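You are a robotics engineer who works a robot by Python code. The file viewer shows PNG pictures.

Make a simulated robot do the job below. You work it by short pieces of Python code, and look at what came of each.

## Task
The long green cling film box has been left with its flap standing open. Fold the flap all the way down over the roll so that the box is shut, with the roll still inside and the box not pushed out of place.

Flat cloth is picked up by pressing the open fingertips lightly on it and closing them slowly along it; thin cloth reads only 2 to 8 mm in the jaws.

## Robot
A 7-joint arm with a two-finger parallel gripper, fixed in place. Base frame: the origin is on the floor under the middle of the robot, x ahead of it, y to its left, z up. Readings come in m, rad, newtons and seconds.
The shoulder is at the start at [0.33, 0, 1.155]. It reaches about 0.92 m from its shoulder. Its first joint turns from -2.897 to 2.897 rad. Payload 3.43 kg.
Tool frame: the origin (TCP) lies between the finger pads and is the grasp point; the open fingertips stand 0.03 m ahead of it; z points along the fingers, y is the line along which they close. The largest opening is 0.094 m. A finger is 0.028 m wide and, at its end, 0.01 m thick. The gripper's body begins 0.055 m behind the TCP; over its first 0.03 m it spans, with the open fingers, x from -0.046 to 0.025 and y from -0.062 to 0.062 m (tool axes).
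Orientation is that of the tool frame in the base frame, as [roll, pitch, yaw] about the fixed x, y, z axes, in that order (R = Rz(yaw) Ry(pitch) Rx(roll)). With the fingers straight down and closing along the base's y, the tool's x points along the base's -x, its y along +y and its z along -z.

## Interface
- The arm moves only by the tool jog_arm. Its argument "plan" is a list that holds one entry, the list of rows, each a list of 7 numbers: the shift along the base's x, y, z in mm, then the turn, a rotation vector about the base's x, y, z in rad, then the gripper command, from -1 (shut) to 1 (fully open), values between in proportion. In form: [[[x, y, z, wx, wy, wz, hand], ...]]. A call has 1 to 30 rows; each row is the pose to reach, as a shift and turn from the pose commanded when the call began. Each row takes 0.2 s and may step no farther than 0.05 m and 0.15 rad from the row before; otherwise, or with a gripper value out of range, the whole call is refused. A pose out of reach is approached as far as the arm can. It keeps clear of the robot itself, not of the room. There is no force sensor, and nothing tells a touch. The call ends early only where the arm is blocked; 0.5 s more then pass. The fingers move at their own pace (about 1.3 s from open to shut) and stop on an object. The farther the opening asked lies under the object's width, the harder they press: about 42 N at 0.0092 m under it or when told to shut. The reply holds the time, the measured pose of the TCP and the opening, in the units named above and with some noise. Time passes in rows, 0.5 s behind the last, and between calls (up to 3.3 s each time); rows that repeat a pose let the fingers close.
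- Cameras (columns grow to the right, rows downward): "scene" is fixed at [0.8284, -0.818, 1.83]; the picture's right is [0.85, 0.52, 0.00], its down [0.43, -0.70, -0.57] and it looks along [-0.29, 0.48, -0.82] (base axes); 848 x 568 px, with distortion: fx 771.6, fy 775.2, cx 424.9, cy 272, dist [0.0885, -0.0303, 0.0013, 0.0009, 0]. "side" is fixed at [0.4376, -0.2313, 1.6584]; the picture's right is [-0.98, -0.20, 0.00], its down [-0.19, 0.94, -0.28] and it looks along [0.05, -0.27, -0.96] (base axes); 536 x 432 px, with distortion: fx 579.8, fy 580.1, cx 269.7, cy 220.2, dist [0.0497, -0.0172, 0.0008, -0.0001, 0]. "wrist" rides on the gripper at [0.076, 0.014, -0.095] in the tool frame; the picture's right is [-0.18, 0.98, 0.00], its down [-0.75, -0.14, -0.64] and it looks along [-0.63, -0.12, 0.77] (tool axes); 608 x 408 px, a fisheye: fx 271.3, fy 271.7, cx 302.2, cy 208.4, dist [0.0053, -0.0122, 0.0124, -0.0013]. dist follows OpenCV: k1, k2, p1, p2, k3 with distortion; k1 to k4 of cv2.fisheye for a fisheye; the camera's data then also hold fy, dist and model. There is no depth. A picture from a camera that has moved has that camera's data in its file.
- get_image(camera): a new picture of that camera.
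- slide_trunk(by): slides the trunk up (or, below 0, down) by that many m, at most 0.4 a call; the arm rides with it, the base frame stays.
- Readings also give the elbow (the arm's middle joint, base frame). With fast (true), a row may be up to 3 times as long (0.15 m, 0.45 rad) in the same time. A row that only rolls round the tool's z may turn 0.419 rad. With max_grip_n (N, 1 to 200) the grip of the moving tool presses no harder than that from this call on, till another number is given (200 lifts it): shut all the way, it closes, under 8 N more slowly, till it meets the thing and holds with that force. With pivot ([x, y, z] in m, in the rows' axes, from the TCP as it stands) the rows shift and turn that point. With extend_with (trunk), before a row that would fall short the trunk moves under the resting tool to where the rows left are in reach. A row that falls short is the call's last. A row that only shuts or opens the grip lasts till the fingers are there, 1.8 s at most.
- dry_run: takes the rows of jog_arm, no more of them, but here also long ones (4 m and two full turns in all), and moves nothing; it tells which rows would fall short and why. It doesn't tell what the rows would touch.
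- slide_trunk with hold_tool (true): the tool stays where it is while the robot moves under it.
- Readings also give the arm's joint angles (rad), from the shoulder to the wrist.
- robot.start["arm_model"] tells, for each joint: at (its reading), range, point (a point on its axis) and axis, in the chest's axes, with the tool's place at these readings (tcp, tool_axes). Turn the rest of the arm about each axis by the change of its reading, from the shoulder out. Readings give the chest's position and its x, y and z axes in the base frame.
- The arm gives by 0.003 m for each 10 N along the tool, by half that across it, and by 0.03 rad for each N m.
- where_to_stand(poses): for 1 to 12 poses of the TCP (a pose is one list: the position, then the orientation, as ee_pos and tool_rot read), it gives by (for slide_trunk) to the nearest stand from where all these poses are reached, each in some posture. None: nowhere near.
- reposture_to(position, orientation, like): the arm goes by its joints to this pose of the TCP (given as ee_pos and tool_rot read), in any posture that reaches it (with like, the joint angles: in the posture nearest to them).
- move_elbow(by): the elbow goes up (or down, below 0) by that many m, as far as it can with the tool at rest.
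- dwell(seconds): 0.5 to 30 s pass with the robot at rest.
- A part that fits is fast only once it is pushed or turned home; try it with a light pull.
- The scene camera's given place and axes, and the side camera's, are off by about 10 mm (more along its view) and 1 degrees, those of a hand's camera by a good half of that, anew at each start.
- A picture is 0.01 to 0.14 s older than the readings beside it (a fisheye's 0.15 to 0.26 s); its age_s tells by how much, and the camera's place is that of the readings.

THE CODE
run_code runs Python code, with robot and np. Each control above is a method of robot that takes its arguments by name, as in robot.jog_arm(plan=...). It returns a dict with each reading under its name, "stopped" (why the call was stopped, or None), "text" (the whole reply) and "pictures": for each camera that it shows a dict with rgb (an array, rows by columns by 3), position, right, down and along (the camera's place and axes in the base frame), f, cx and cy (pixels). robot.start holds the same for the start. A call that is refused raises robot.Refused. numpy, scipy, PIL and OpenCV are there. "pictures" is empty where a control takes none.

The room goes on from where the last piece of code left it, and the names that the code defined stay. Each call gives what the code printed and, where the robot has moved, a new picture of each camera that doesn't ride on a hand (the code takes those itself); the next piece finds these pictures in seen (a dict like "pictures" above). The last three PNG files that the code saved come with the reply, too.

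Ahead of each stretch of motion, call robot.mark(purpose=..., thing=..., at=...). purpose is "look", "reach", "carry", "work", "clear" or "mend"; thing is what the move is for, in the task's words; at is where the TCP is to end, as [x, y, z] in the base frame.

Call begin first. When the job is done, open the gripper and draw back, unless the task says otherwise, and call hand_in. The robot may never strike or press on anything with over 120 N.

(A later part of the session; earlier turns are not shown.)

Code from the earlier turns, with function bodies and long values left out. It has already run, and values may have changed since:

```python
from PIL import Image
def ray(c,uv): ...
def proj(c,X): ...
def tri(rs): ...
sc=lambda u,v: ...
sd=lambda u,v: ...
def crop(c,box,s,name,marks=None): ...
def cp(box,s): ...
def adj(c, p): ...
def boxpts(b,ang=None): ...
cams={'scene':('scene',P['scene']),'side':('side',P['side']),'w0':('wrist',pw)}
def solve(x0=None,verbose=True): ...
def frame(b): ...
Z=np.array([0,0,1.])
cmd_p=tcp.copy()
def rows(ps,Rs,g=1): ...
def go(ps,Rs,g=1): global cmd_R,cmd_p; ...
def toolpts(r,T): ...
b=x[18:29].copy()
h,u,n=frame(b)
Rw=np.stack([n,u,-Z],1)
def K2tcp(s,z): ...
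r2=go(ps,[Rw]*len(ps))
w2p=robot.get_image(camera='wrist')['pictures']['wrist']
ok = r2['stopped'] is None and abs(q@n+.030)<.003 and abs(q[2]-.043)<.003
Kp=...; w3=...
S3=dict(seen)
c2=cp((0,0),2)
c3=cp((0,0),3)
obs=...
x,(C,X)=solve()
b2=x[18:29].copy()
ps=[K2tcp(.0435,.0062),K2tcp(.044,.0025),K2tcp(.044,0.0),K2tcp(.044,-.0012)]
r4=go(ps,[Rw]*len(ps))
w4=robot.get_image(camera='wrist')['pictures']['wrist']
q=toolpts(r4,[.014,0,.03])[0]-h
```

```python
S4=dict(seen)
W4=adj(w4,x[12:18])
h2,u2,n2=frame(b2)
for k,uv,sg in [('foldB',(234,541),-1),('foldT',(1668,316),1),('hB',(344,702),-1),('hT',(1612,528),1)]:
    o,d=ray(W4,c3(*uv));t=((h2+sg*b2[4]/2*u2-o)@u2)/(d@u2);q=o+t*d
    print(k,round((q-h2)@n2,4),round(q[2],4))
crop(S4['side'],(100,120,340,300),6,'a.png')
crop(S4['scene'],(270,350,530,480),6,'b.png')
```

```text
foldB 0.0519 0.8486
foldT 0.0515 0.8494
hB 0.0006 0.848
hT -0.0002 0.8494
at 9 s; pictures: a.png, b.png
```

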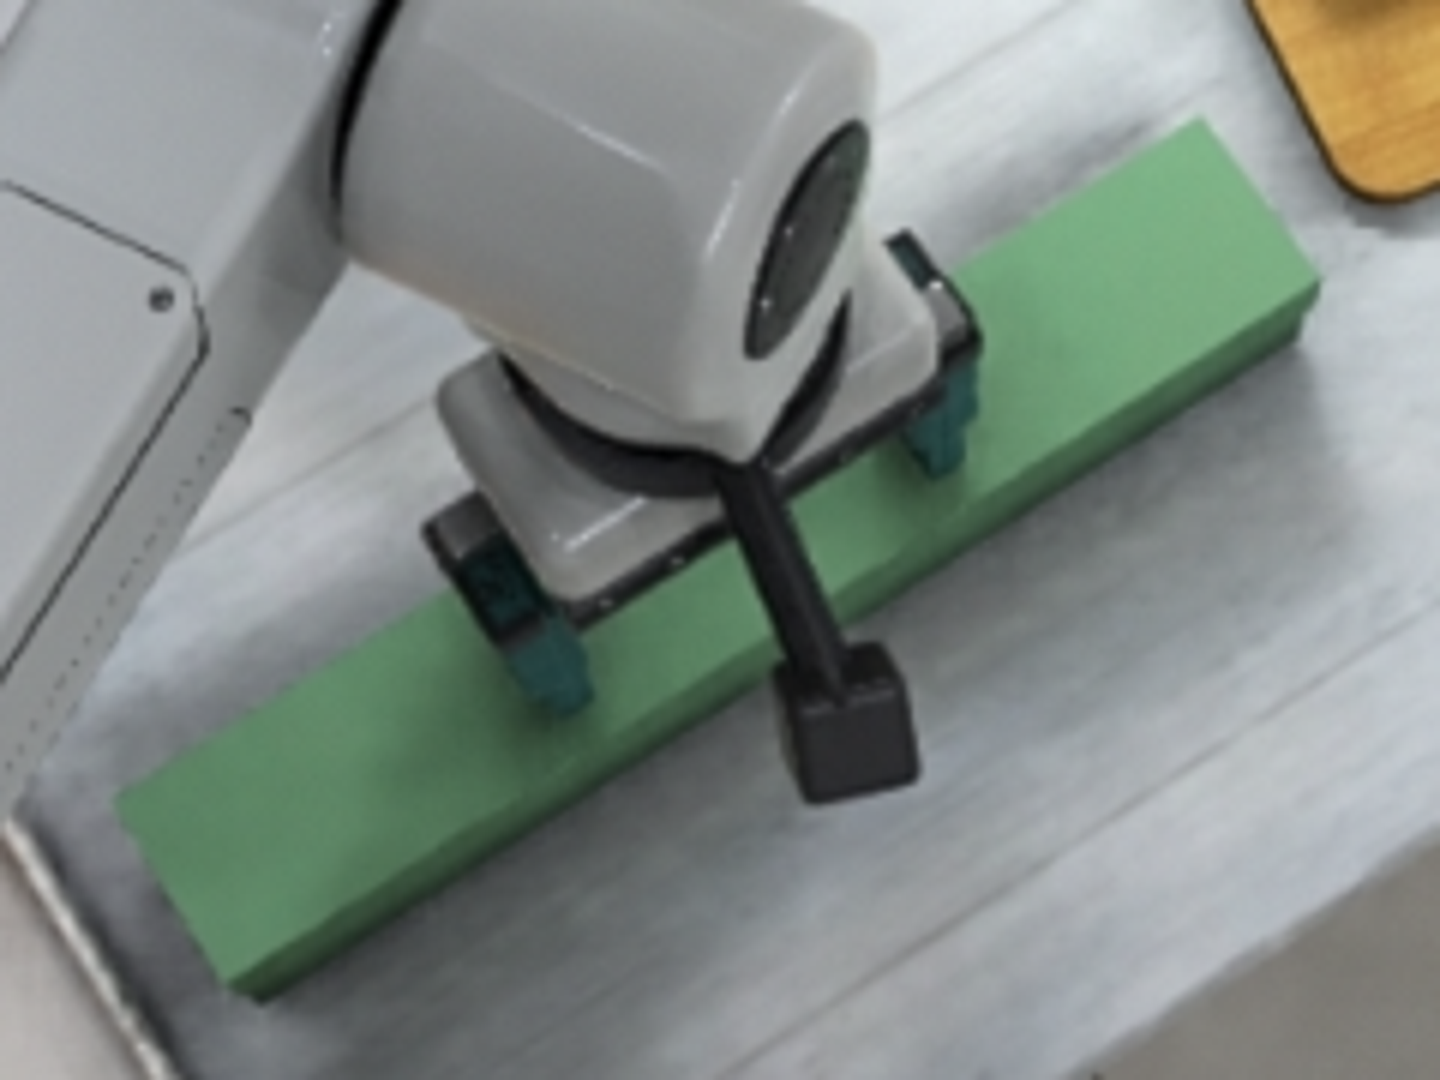

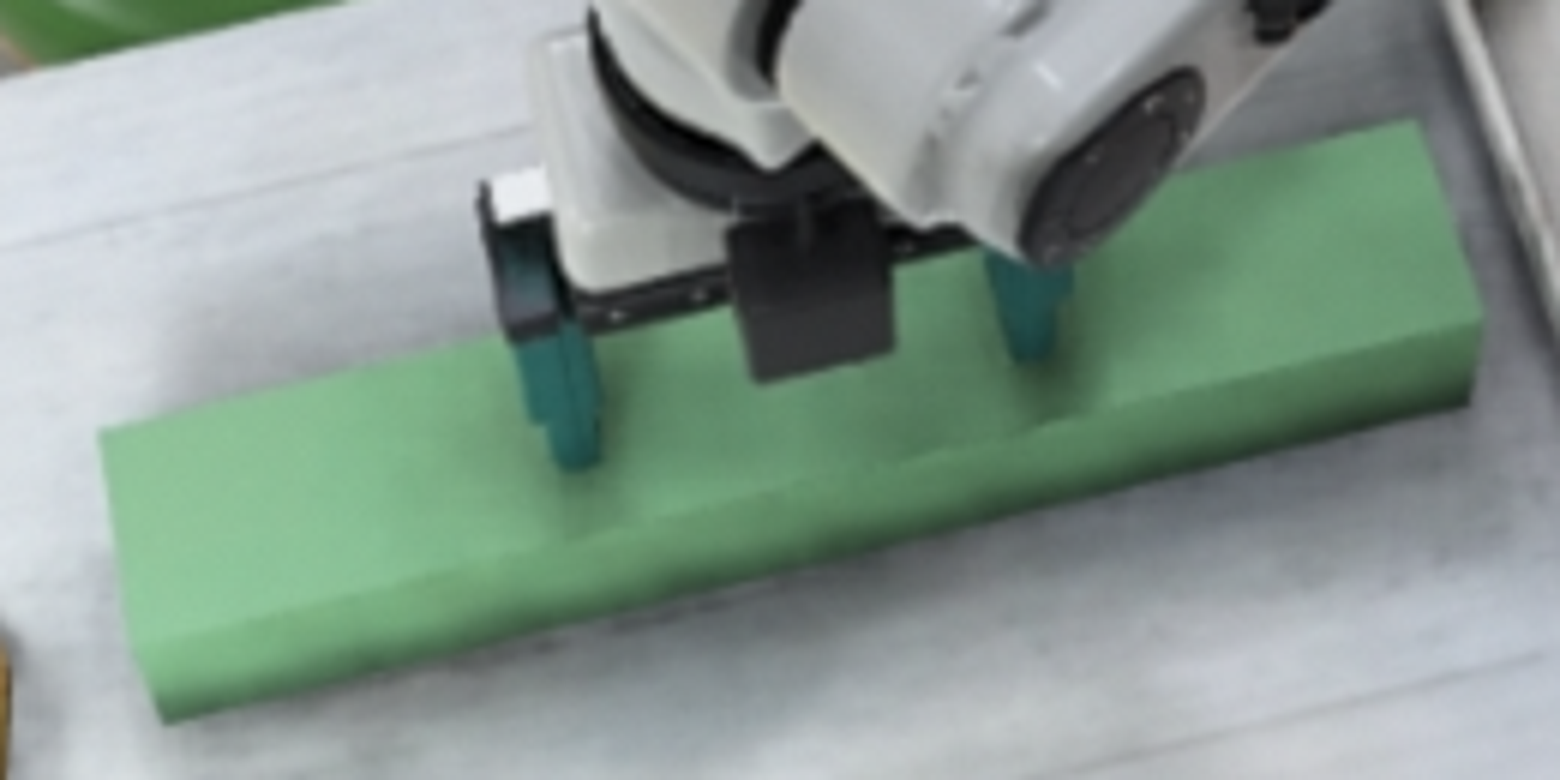

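```python
p0=cmd_p.copy()
ps=[p0+dn*n+dz*Z for dn,dz in[(0,.006),(0,.02),(.005,.045),(.016,.075),(.032,.102),(.046,.122),(.052,.13)]]
robot.mark(purpose='clear',thing='cling film box',at=list(ps[-1]))
r5=go(ps,[Rw]*len(ps))
w5=robot.get_image(camera='wrist')['pictures']['wrist']
crop(w5,(0,0,608,408),3,'b.png')
```

```text
clock: 10.7
ee_pos: [0.515, -0.4229, 1.0056]
tool_rot: [-3.139, 0.004, 2.357]
gripper_width: 0.0939
joint angles: [0.274, 1.564, 1.47, 1.728, -1.578, -1.669, -1.218]
elbow: [0.6779, -0.1343, 1.1775]
joints allow a turn about the tool's z of: [4.189, -1.745]
trunk travel left (down, up): [-0.365, 0.245]
chest position: [0.3301, -0.0006, 1.1769]
chest axes: [[1.0, 0.0, -0.0002], [0.0, 1.0, 0.0001], [0.0002, -0.0001, 1.0]]
cmd [ 0.5155 -0.4224  1.0051]
at 11 s; pictures: scene, side, b.png
```

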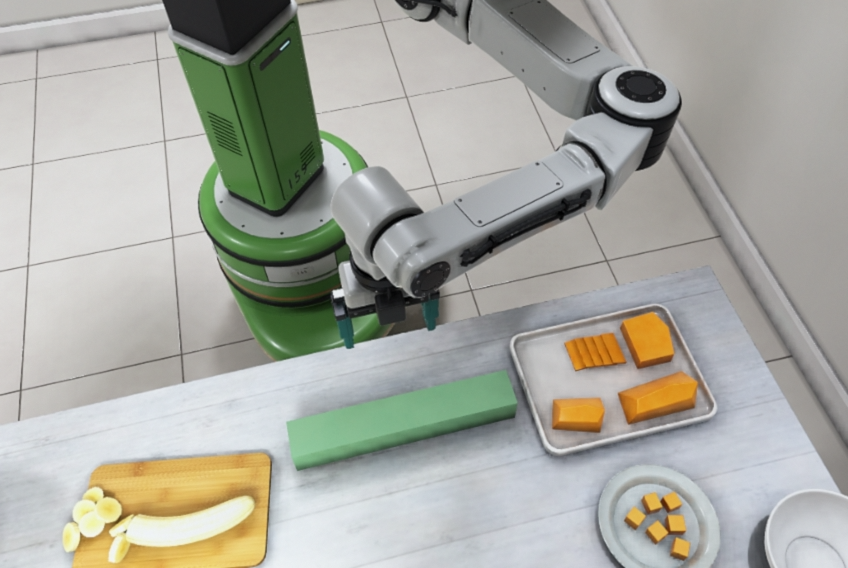

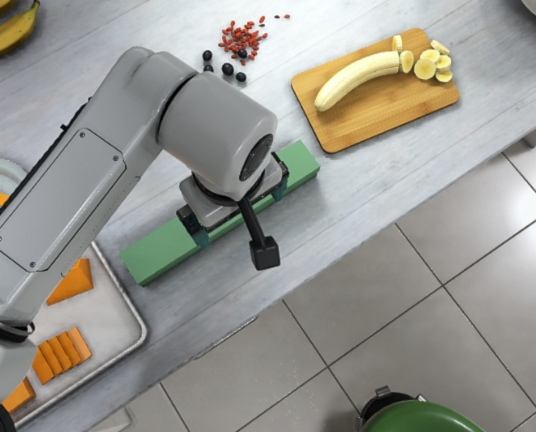

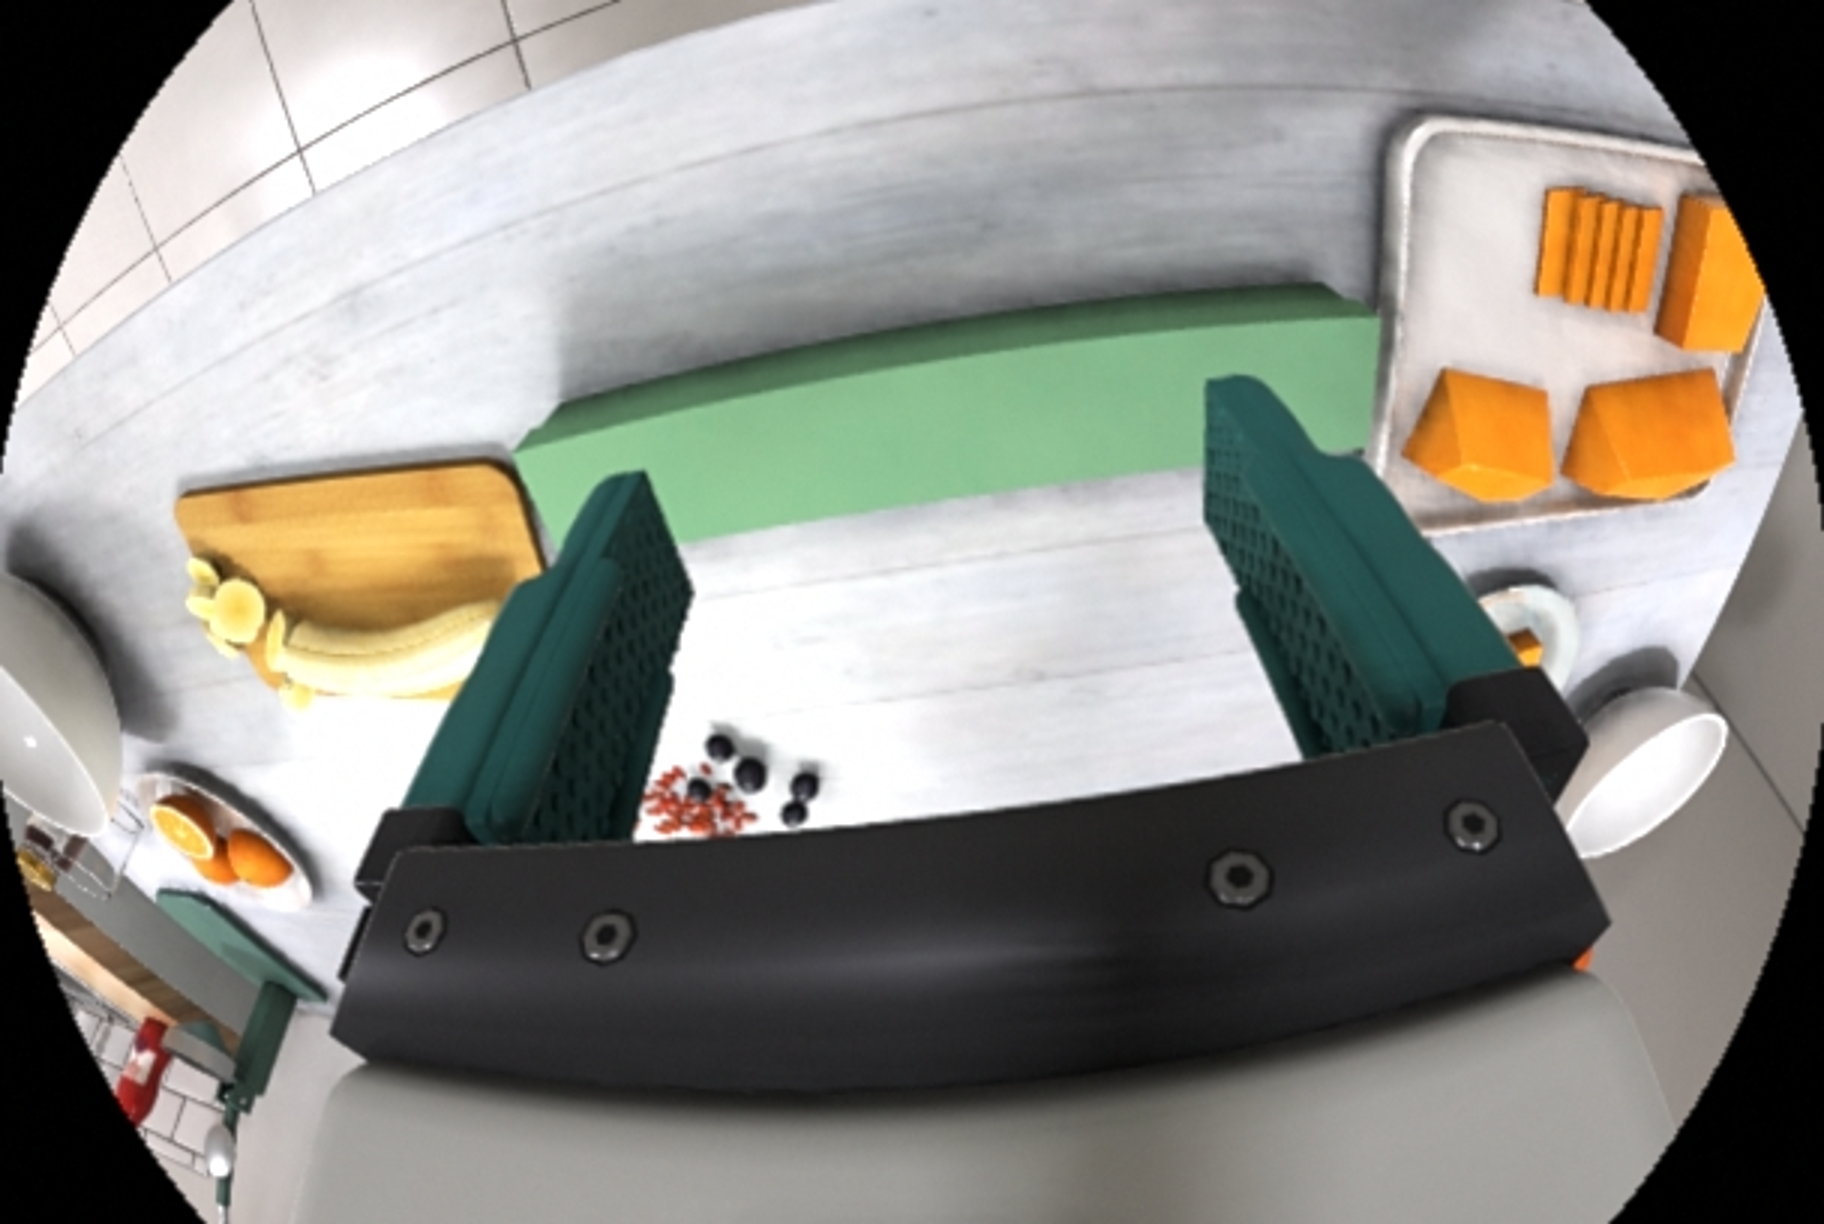

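```python
from scipy.ndimage import map_coordinates
S5=dict(seen)
def edge(c,cam,a,bb):
    g=c['rgb'].astype(float);g=g[...,1]-(g[...,0]+g[...,2])/2
    out=[]
    for t in np.linspace(0,1,8):
        p=np.array(a)*(1-t)+np.array(bb)*t;ys=np.arange(-6,6.01,.1)
        v=map_coordinates(g,[p[1]+ys,p[0]+0*ys],order=1);m=(v[:15].mean()+v[-15:].mean())/2
        out.append(ys[np.argmin(abs(v-m))])
    return np.mean(out)
for nm,S in(('12deg',S3),('pressed',S4),('free',S5)):
    print(nm,edge(S['scene'],0,(292,420),(335,411)),edge(S['scene'],0,(490,374),(502,371.5)))
a=np.vstack([np.array(Image.fromarray(S['scene']['rgb']).crop((270,360,530,480)).resize((1300,600),Image.BICUBIC)) for S in(S4,S5)])
Image.fromarray(a).save('a.png')
```

```text
12deg -3.21250000000001 -3.3000000000000096
pressed -0.8625000000000183 -1.3000000000000167
free -0.8750000000000182 -1.212500000000017
at 11 s; pictures: a.png
```

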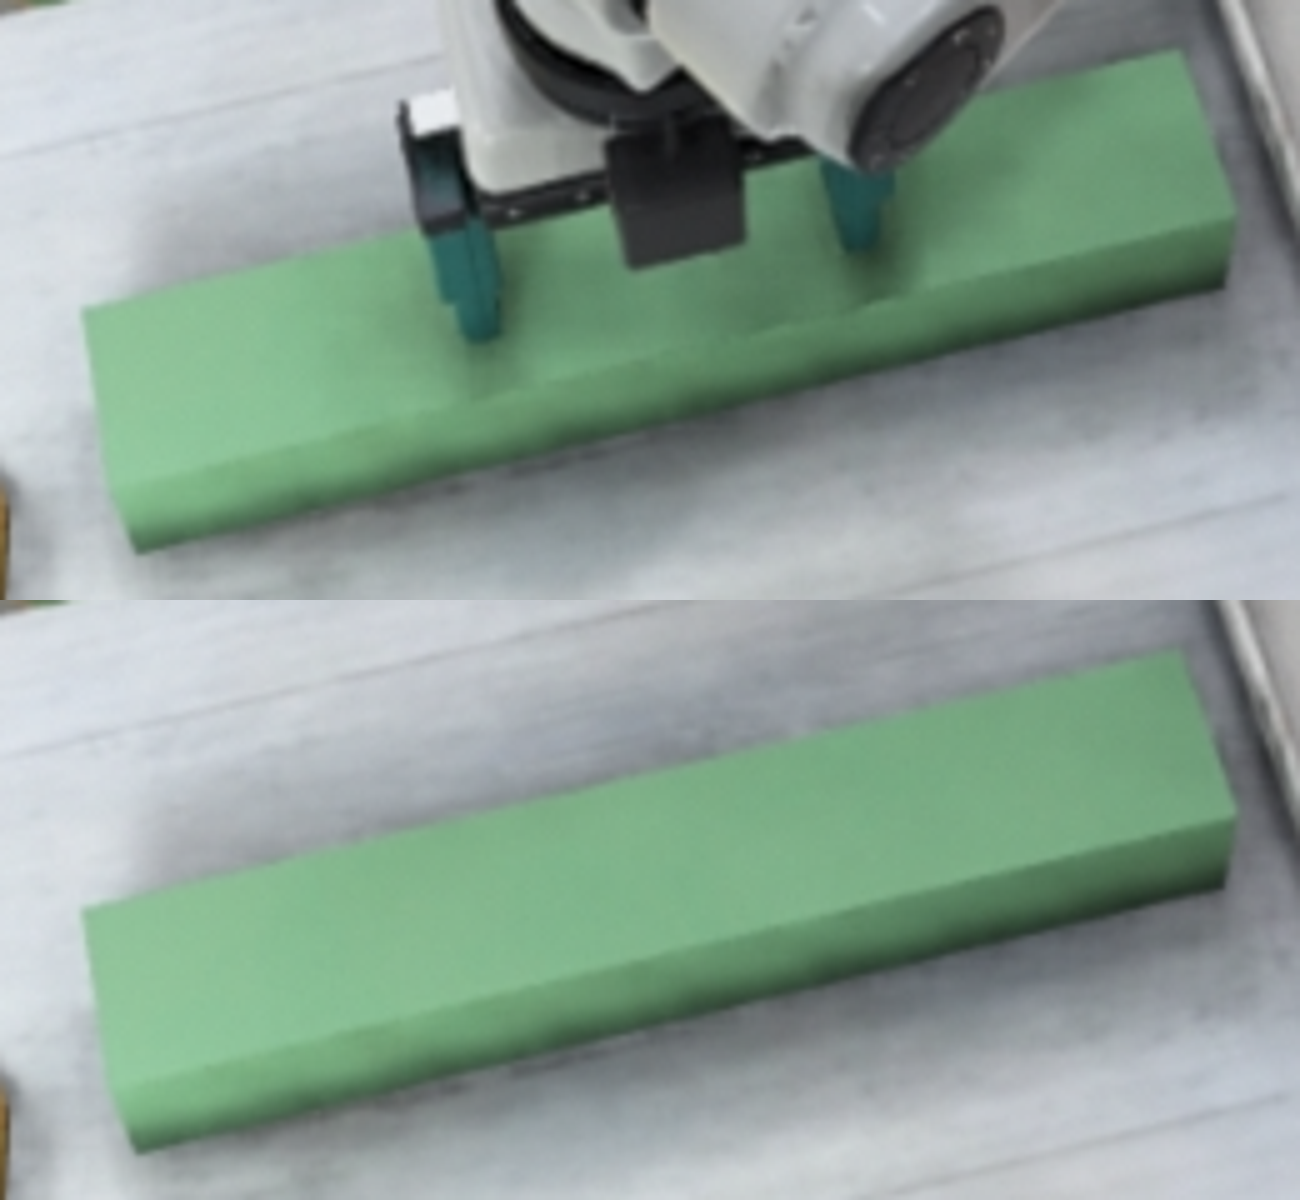

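Request:
hand_in()

```text
Handed in.
```

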